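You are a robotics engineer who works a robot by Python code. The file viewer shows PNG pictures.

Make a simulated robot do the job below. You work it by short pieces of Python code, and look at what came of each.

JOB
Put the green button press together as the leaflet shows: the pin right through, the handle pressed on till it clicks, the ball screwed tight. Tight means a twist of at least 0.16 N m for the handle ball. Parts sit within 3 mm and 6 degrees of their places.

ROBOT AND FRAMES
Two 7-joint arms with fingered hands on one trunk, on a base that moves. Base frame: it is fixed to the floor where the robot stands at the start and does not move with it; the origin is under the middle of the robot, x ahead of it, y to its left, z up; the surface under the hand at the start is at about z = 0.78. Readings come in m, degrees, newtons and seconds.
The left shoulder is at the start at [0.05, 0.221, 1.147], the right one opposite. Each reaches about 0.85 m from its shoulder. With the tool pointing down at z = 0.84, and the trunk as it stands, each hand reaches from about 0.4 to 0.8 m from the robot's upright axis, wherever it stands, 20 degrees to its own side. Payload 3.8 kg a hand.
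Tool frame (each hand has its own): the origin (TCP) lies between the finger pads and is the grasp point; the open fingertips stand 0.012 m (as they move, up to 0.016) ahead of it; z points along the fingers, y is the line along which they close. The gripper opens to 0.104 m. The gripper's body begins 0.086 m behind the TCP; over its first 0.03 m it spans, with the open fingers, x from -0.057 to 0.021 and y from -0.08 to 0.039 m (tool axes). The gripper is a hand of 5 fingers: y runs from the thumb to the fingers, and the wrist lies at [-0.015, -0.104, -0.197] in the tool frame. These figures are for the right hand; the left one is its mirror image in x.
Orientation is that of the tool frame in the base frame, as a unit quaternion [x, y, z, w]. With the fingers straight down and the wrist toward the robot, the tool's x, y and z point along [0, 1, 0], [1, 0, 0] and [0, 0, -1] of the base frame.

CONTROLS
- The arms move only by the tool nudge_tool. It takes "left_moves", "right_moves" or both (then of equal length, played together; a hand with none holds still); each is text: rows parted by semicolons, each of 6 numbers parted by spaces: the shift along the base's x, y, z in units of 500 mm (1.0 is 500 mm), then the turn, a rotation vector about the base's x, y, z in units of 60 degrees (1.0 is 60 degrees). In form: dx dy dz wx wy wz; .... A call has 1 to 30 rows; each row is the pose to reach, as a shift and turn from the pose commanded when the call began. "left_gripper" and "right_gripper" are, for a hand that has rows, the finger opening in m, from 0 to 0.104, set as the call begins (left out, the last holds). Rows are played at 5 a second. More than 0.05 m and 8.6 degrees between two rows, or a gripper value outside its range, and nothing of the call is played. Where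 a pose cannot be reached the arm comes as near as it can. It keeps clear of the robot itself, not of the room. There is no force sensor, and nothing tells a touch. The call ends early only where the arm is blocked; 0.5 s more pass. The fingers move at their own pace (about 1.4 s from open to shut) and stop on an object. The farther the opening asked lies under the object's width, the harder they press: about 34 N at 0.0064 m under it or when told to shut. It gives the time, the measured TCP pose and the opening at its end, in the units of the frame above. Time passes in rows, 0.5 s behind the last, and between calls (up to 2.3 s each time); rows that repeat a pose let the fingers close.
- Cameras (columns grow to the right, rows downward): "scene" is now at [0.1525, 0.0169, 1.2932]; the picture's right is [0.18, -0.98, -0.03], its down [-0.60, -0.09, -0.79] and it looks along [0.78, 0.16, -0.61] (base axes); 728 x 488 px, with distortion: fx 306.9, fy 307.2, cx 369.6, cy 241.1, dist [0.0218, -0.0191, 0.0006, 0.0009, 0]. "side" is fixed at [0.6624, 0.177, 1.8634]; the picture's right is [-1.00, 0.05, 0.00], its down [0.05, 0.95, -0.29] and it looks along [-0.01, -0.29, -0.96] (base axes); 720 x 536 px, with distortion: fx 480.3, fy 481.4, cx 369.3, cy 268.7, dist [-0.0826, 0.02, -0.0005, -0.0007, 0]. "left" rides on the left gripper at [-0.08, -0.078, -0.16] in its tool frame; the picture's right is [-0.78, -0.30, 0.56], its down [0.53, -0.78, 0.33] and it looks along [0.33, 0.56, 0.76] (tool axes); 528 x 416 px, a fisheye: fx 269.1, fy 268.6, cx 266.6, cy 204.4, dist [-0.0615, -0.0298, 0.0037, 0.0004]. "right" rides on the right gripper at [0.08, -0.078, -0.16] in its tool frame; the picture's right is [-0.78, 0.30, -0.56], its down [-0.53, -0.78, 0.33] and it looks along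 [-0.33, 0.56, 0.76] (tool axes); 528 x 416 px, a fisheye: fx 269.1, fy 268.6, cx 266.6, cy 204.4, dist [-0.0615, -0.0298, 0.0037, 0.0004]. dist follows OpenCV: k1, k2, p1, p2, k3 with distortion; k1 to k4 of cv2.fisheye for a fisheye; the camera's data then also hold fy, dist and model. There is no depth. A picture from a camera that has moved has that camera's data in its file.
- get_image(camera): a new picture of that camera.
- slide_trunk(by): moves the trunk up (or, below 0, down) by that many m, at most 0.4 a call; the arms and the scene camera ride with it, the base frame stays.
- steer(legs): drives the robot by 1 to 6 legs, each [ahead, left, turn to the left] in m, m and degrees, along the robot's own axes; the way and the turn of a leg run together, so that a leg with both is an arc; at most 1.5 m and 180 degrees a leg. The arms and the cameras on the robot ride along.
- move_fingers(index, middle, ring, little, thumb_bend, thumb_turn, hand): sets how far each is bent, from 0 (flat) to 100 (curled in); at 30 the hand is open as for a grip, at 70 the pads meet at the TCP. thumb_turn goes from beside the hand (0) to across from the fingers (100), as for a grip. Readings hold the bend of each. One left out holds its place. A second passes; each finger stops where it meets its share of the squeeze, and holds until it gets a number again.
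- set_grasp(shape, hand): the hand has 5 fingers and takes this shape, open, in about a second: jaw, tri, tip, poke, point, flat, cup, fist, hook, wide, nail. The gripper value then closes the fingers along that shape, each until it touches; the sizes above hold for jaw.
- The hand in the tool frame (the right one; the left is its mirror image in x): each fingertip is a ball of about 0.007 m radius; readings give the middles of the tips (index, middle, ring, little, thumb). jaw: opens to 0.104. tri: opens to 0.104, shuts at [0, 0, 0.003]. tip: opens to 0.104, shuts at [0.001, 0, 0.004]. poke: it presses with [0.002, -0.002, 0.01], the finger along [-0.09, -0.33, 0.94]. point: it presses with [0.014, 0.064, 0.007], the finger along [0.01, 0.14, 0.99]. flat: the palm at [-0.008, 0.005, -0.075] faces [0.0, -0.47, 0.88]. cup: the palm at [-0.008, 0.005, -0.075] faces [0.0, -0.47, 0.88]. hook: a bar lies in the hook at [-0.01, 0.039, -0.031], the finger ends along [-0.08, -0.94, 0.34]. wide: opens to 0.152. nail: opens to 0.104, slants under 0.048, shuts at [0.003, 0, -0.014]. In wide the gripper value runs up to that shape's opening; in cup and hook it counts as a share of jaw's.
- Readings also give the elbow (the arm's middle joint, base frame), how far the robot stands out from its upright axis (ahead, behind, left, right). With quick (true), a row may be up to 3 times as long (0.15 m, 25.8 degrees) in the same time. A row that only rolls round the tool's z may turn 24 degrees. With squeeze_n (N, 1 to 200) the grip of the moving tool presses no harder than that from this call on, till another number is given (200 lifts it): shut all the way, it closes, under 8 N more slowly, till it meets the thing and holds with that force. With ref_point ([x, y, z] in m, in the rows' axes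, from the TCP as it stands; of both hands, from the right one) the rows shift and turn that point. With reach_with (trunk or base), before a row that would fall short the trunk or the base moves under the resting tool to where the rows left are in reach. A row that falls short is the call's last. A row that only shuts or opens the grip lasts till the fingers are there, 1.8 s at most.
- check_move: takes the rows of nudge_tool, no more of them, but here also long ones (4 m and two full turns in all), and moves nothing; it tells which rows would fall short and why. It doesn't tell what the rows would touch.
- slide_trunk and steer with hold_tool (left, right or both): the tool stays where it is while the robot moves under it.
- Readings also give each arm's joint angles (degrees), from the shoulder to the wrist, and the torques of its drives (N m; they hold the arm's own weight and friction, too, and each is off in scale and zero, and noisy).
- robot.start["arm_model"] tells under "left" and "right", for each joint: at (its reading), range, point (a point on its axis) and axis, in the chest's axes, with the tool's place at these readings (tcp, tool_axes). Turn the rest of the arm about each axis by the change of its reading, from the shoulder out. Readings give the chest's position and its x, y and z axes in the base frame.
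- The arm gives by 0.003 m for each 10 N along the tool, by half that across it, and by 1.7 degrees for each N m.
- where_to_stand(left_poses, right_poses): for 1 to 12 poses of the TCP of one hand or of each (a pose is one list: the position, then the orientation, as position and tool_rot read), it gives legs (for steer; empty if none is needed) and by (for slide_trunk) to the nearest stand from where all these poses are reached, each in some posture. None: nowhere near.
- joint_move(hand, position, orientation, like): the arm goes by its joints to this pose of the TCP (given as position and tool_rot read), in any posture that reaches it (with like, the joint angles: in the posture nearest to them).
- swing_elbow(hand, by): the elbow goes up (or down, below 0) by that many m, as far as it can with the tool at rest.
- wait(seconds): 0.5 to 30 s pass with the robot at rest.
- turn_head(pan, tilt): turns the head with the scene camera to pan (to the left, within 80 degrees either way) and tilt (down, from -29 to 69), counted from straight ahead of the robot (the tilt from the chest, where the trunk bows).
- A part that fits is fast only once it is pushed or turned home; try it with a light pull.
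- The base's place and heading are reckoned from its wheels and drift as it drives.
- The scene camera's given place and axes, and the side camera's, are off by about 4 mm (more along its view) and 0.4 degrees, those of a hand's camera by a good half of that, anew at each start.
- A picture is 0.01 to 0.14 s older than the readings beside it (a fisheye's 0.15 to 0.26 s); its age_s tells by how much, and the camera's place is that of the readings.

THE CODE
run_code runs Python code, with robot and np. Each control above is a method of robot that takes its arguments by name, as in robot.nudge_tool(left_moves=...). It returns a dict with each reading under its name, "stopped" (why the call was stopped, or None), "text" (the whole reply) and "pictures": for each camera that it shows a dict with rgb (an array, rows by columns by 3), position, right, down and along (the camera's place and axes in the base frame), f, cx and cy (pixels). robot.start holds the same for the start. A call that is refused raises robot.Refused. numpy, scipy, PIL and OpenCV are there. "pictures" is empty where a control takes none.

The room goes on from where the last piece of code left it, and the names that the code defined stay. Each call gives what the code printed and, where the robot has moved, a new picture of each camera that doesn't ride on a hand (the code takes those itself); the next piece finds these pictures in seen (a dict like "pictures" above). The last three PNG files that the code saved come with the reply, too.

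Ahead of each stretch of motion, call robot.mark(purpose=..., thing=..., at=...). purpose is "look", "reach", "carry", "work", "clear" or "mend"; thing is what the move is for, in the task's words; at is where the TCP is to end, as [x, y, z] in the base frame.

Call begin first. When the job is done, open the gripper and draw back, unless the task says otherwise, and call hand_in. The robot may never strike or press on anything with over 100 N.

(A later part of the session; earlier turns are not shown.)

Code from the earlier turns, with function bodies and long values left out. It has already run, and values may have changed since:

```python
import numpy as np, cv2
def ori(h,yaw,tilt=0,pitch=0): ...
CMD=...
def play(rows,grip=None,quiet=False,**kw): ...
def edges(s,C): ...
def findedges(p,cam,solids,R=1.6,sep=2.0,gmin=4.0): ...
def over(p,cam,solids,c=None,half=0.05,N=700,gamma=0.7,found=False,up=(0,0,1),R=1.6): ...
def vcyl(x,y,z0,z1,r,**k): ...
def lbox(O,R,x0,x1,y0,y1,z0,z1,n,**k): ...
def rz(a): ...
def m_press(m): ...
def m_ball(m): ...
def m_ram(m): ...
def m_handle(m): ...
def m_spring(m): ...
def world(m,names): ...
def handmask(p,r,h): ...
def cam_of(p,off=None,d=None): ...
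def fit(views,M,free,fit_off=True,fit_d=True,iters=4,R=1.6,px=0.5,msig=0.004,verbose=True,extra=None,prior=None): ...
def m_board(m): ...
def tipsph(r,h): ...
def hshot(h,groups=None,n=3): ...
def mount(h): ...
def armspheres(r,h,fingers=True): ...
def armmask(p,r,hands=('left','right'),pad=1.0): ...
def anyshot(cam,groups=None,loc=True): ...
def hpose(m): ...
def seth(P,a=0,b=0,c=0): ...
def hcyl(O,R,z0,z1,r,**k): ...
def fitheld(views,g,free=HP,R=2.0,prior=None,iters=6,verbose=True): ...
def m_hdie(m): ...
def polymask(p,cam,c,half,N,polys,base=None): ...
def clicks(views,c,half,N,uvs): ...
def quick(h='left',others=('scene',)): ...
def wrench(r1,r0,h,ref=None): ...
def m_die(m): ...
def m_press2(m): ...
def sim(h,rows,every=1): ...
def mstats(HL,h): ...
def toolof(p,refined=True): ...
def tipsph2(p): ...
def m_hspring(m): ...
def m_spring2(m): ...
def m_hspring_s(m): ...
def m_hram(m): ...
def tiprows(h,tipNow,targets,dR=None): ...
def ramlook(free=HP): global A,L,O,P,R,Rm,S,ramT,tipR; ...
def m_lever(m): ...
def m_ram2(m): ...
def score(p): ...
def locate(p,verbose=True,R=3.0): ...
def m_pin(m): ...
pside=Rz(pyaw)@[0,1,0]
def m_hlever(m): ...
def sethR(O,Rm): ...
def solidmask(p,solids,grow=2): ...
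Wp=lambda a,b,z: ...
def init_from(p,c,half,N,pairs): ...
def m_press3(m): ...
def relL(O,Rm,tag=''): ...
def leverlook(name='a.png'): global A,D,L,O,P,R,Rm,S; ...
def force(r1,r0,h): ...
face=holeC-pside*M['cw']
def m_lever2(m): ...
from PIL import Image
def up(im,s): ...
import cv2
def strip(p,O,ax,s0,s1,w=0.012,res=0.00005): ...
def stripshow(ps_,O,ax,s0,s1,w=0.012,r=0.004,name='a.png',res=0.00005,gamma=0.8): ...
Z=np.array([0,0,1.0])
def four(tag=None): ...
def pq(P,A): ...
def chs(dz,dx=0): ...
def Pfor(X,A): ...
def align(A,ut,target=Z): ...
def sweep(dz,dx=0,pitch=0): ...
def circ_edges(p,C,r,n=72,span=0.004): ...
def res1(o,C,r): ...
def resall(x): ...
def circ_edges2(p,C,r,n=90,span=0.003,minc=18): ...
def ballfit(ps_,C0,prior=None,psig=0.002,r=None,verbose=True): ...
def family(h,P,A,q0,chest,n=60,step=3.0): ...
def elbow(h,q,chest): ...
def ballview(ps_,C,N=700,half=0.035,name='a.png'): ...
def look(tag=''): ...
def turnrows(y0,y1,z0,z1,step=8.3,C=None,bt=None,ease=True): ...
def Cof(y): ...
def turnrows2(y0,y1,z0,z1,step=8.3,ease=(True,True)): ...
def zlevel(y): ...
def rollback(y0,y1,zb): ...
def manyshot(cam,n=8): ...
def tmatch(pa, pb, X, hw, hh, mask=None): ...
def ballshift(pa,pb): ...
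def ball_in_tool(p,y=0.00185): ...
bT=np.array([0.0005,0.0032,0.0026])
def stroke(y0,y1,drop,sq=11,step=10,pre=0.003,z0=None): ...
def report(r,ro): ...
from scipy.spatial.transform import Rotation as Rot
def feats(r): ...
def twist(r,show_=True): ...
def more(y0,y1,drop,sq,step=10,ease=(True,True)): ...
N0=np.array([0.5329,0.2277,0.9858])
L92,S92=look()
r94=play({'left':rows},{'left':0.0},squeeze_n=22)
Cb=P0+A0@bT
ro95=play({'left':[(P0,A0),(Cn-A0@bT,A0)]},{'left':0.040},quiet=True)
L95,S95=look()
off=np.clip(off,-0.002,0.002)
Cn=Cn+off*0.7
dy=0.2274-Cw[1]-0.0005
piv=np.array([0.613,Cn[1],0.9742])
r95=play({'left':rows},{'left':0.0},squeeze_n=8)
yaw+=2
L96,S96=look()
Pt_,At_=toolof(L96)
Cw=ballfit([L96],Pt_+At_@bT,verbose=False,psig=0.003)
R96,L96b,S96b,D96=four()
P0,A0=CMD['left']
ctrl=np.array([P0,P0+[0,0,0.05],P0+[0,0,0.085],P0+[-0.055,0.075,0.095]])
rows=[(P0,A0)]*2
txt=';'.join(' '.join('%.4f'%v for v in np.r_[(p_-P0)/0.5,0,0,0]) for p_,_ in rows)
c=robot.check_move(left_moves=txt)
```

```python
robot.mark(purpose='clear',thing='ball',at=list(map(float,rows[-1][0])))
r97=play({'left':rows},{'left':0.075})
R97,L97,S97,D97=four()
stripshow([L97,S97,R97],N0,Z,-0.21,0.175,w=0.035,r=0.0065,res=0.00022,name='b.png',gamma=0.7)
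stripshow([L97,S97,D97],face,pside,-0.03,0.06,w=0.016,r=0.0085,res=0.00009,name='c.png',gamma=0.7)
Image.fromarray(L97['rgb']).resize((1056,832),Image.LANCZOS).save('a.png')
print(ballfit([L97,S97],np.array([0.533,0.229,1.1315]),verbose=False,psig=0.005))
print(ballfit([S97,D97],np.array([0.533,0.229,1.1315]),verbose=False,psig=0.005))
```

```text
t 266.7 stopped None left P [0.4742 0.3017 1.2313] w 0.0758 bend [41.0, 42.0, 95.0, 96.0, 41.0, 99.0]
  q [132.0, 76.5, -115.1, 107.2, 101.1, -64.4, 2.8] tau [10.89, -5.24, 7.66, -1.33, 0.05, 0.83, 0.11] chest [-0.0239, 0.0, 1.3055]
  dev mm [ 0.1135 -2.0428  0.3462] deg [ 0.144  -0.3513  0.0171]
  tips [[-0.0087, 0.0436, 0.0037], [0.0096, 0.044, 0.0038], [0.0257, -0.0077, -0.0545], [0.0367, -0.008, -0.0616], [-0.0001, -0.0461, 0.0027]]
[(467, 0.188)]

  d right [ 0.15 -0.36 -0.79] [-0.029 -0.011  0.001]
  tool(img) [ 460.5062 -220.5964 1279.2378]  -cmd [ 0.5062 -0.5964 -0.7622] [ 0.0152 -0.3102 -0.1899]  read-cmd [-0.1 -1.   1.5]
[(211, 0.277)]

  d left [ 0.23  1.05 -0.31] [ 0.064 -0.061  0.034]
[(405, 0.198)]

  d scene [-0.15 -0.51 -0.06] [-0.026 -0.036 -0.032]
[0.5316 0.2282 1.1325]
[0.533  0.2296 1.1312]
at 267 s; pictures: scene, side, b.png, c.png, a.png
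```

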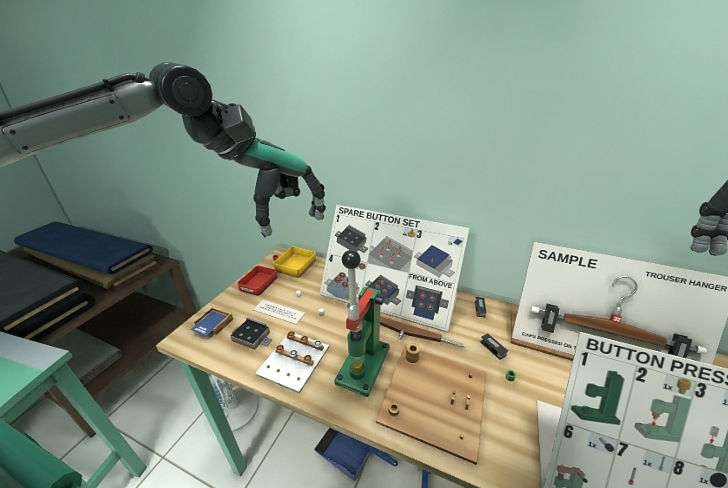

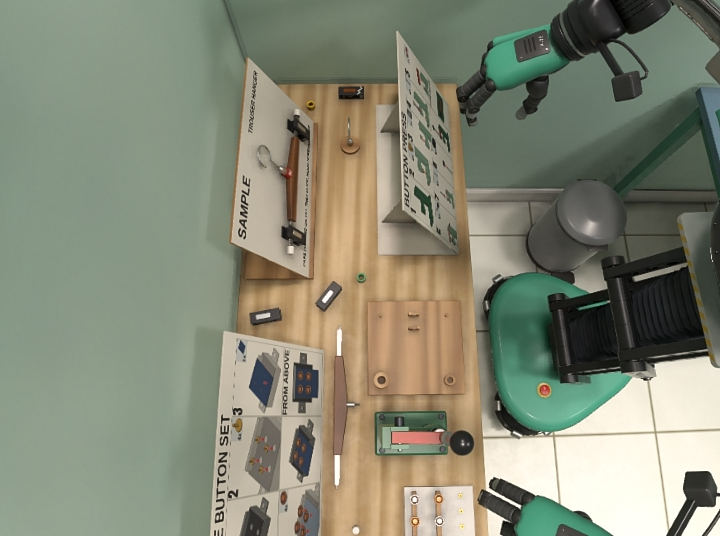

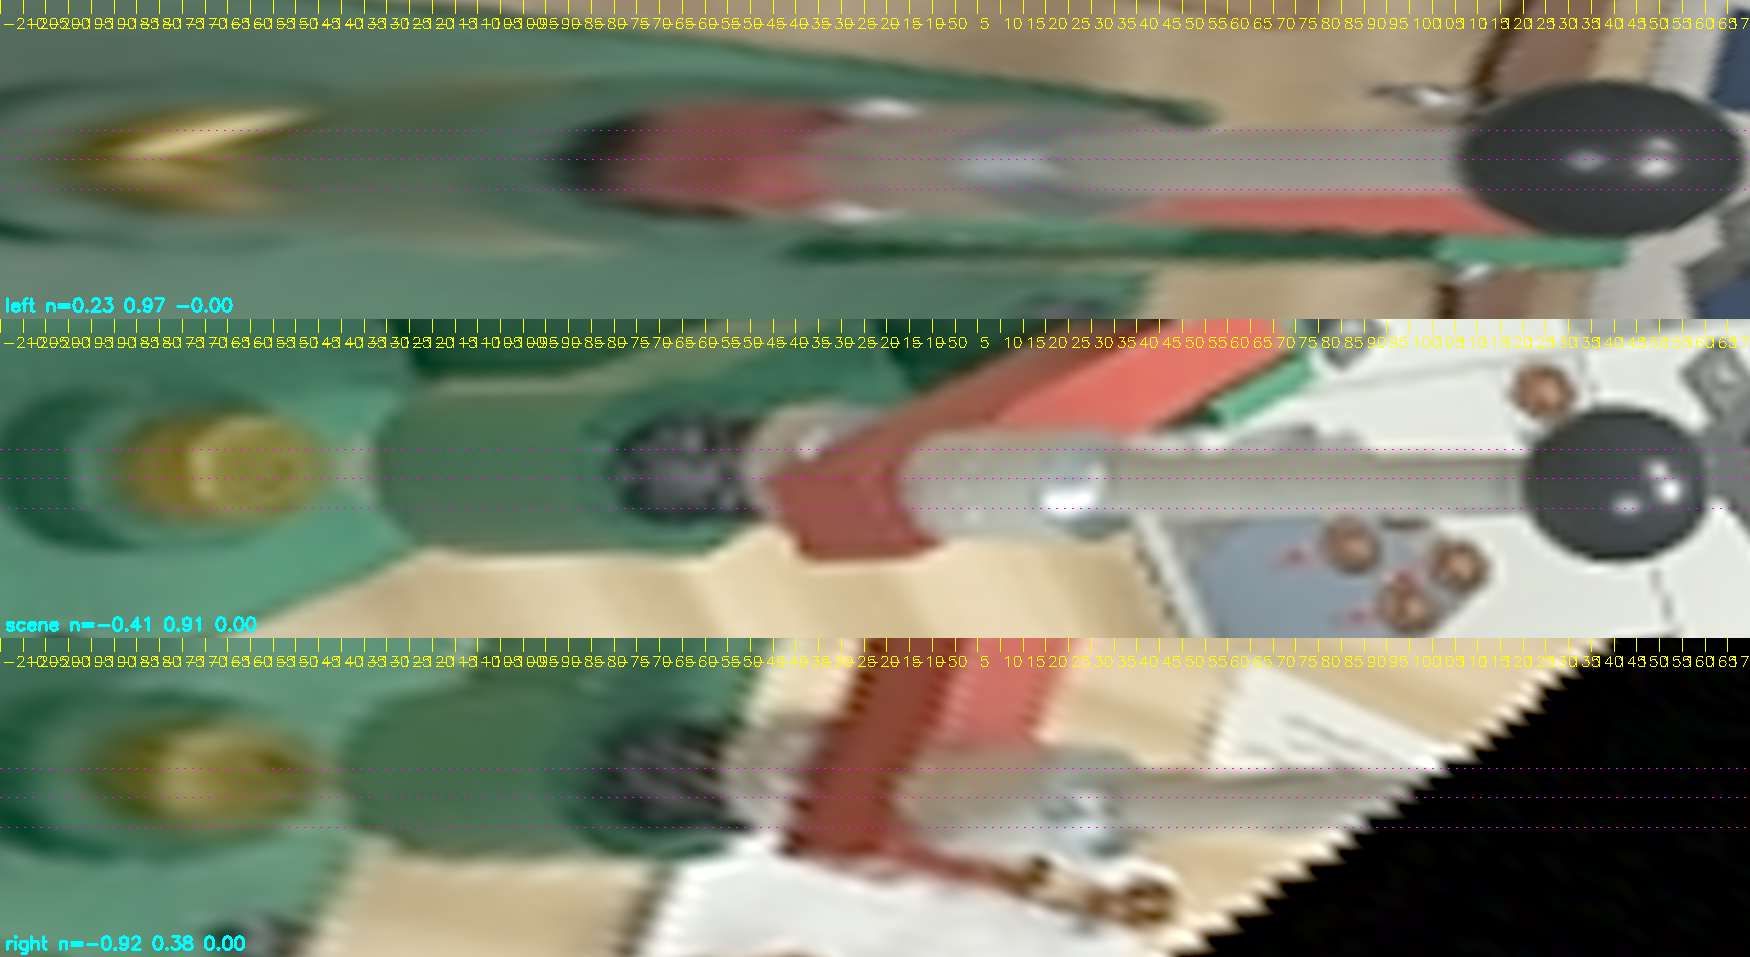

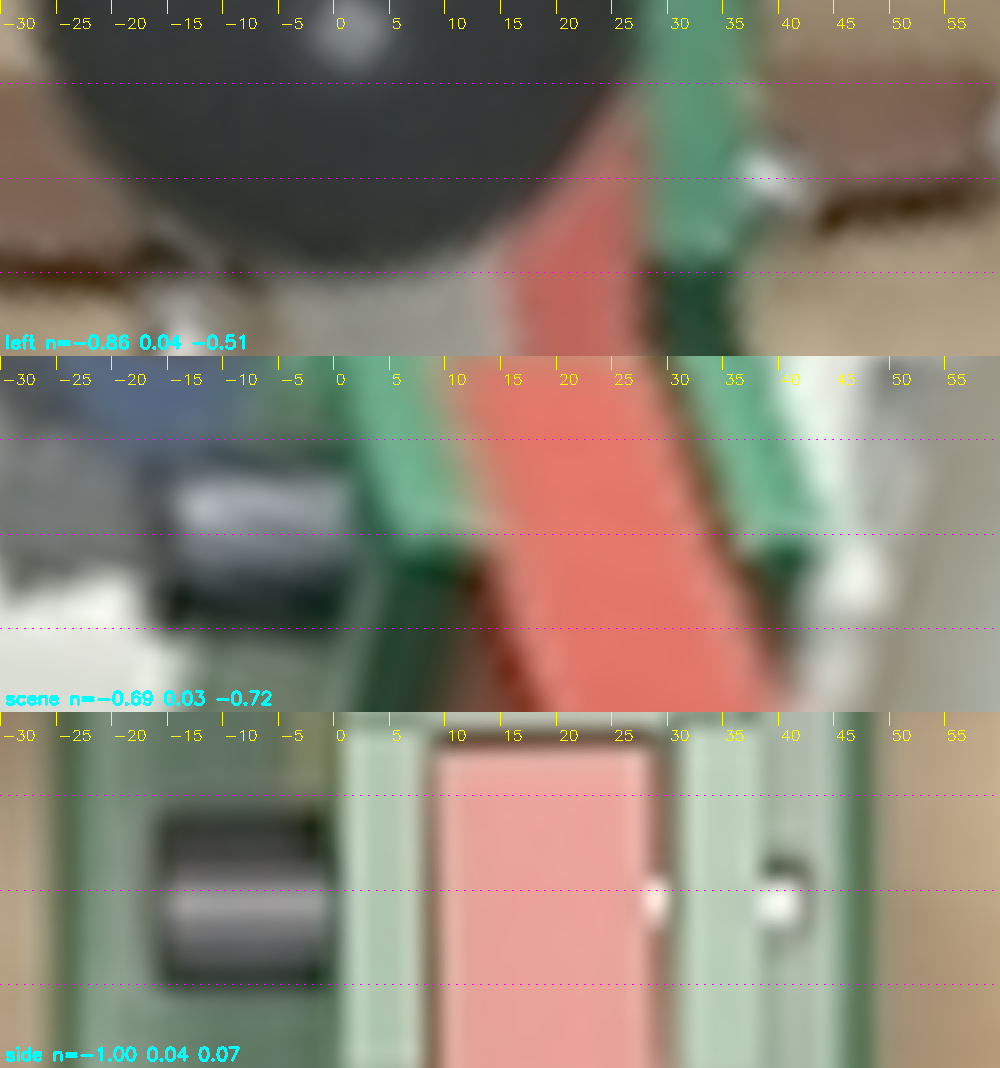

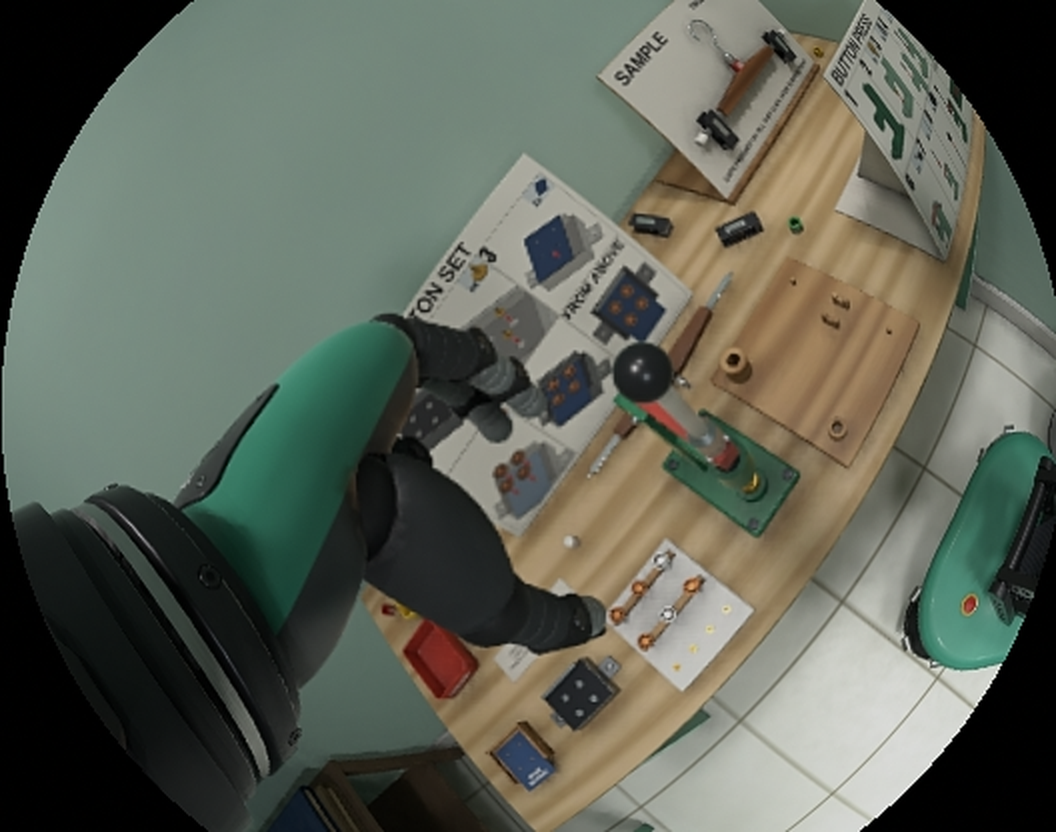

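```python
a=robot.start['pictures']['side']['rgb']; b=D97['rgb']
crop=lambda im: im[20:536,200:520]
d=np.abs(cv2.GaussianBlur(a,(0,0),1).astype(int)-cv2.GaussianBlur(b,(0,0),1).astype(int)).clip(0,85).astype(np.uint8)*3
Image.fromarray(np.hstack([crop(a),crop(b),crop(d)])).resize((1632,877),Image.LANCZOS).save('a.png')
s0=robot.start['pictures']['scene']['rgb']
Image.fromarray(np.vstack([s0,S97['rgb']])).resize((1092,1464),Image.LANCZOS).save('c.png')
```

```text
at 267 s; pictures: a.png, c.png
```

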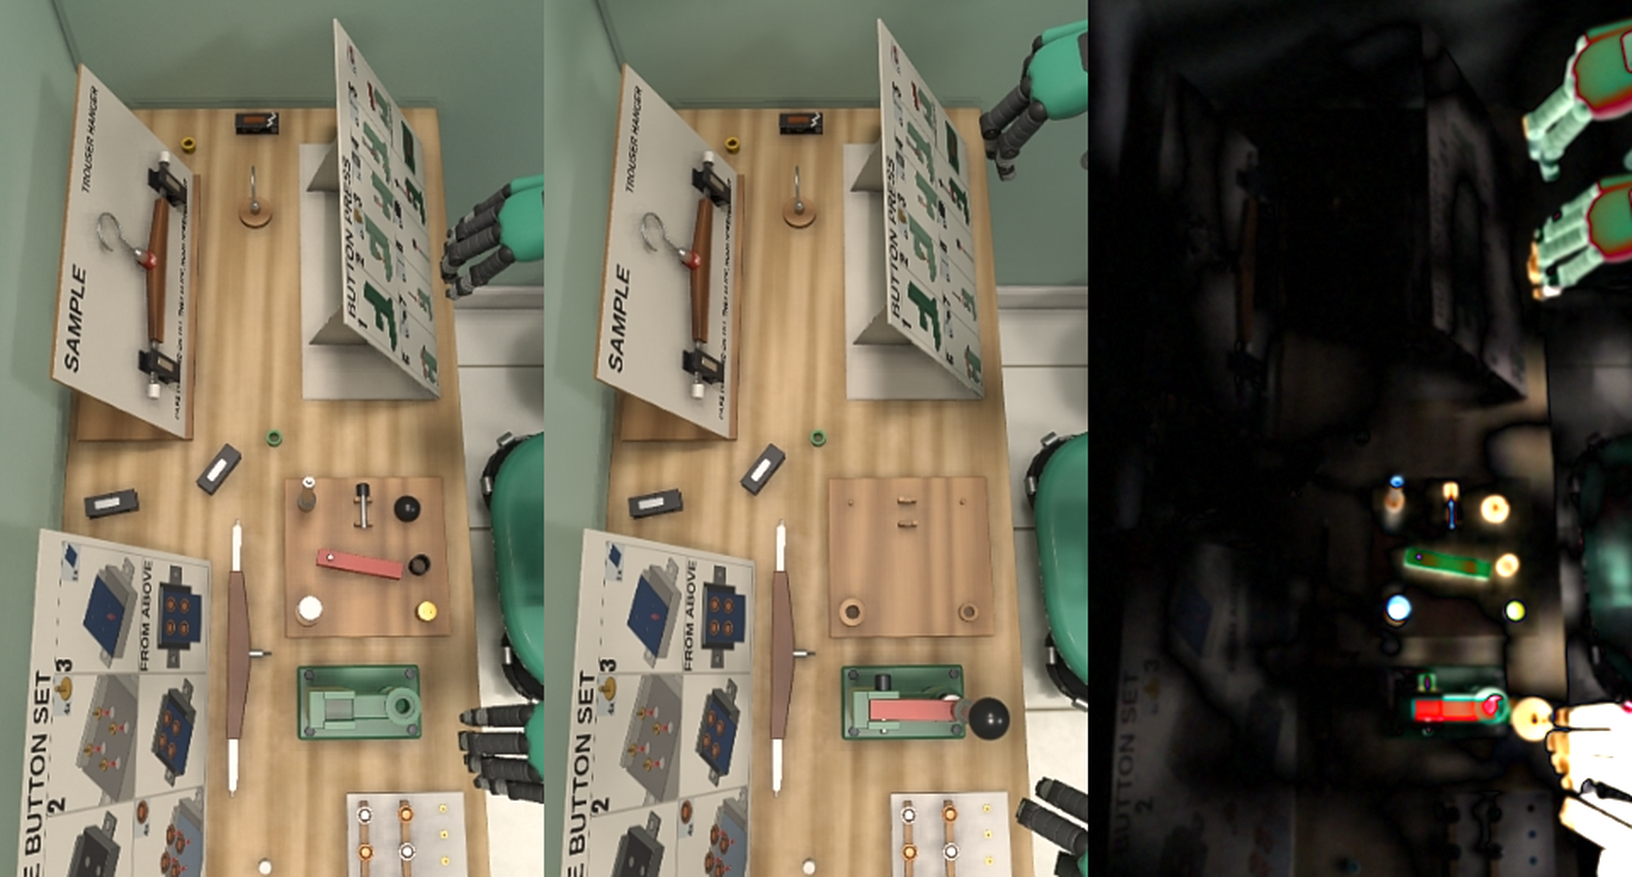

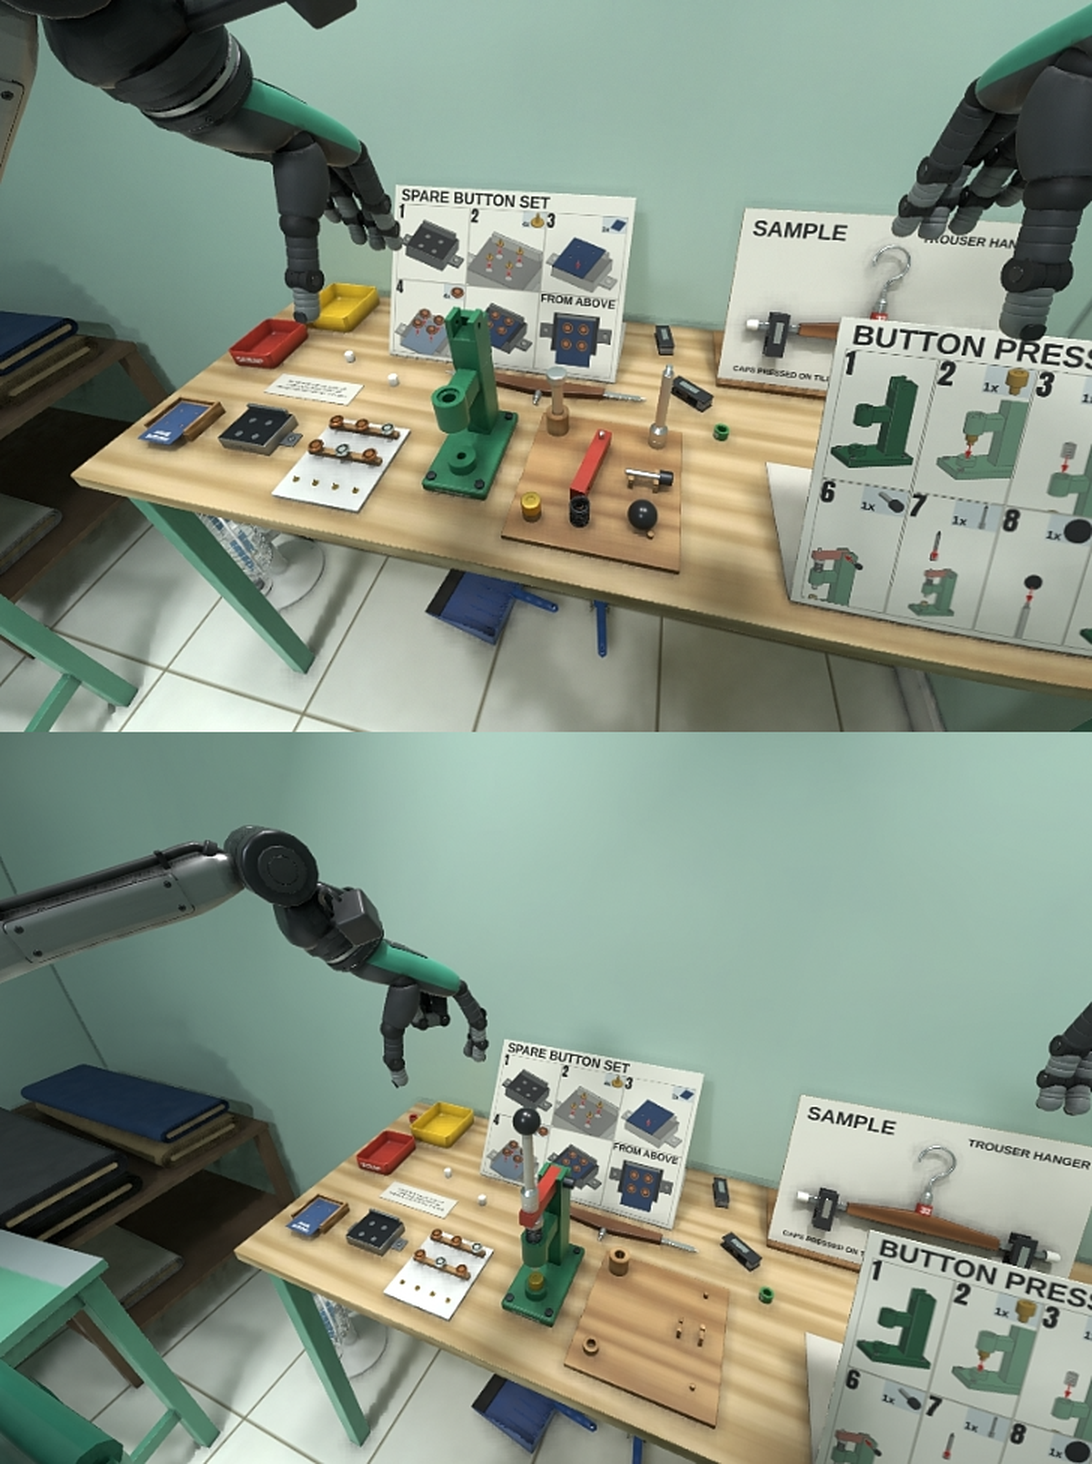

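Request:
hand_in()

```text
Handed in.
```

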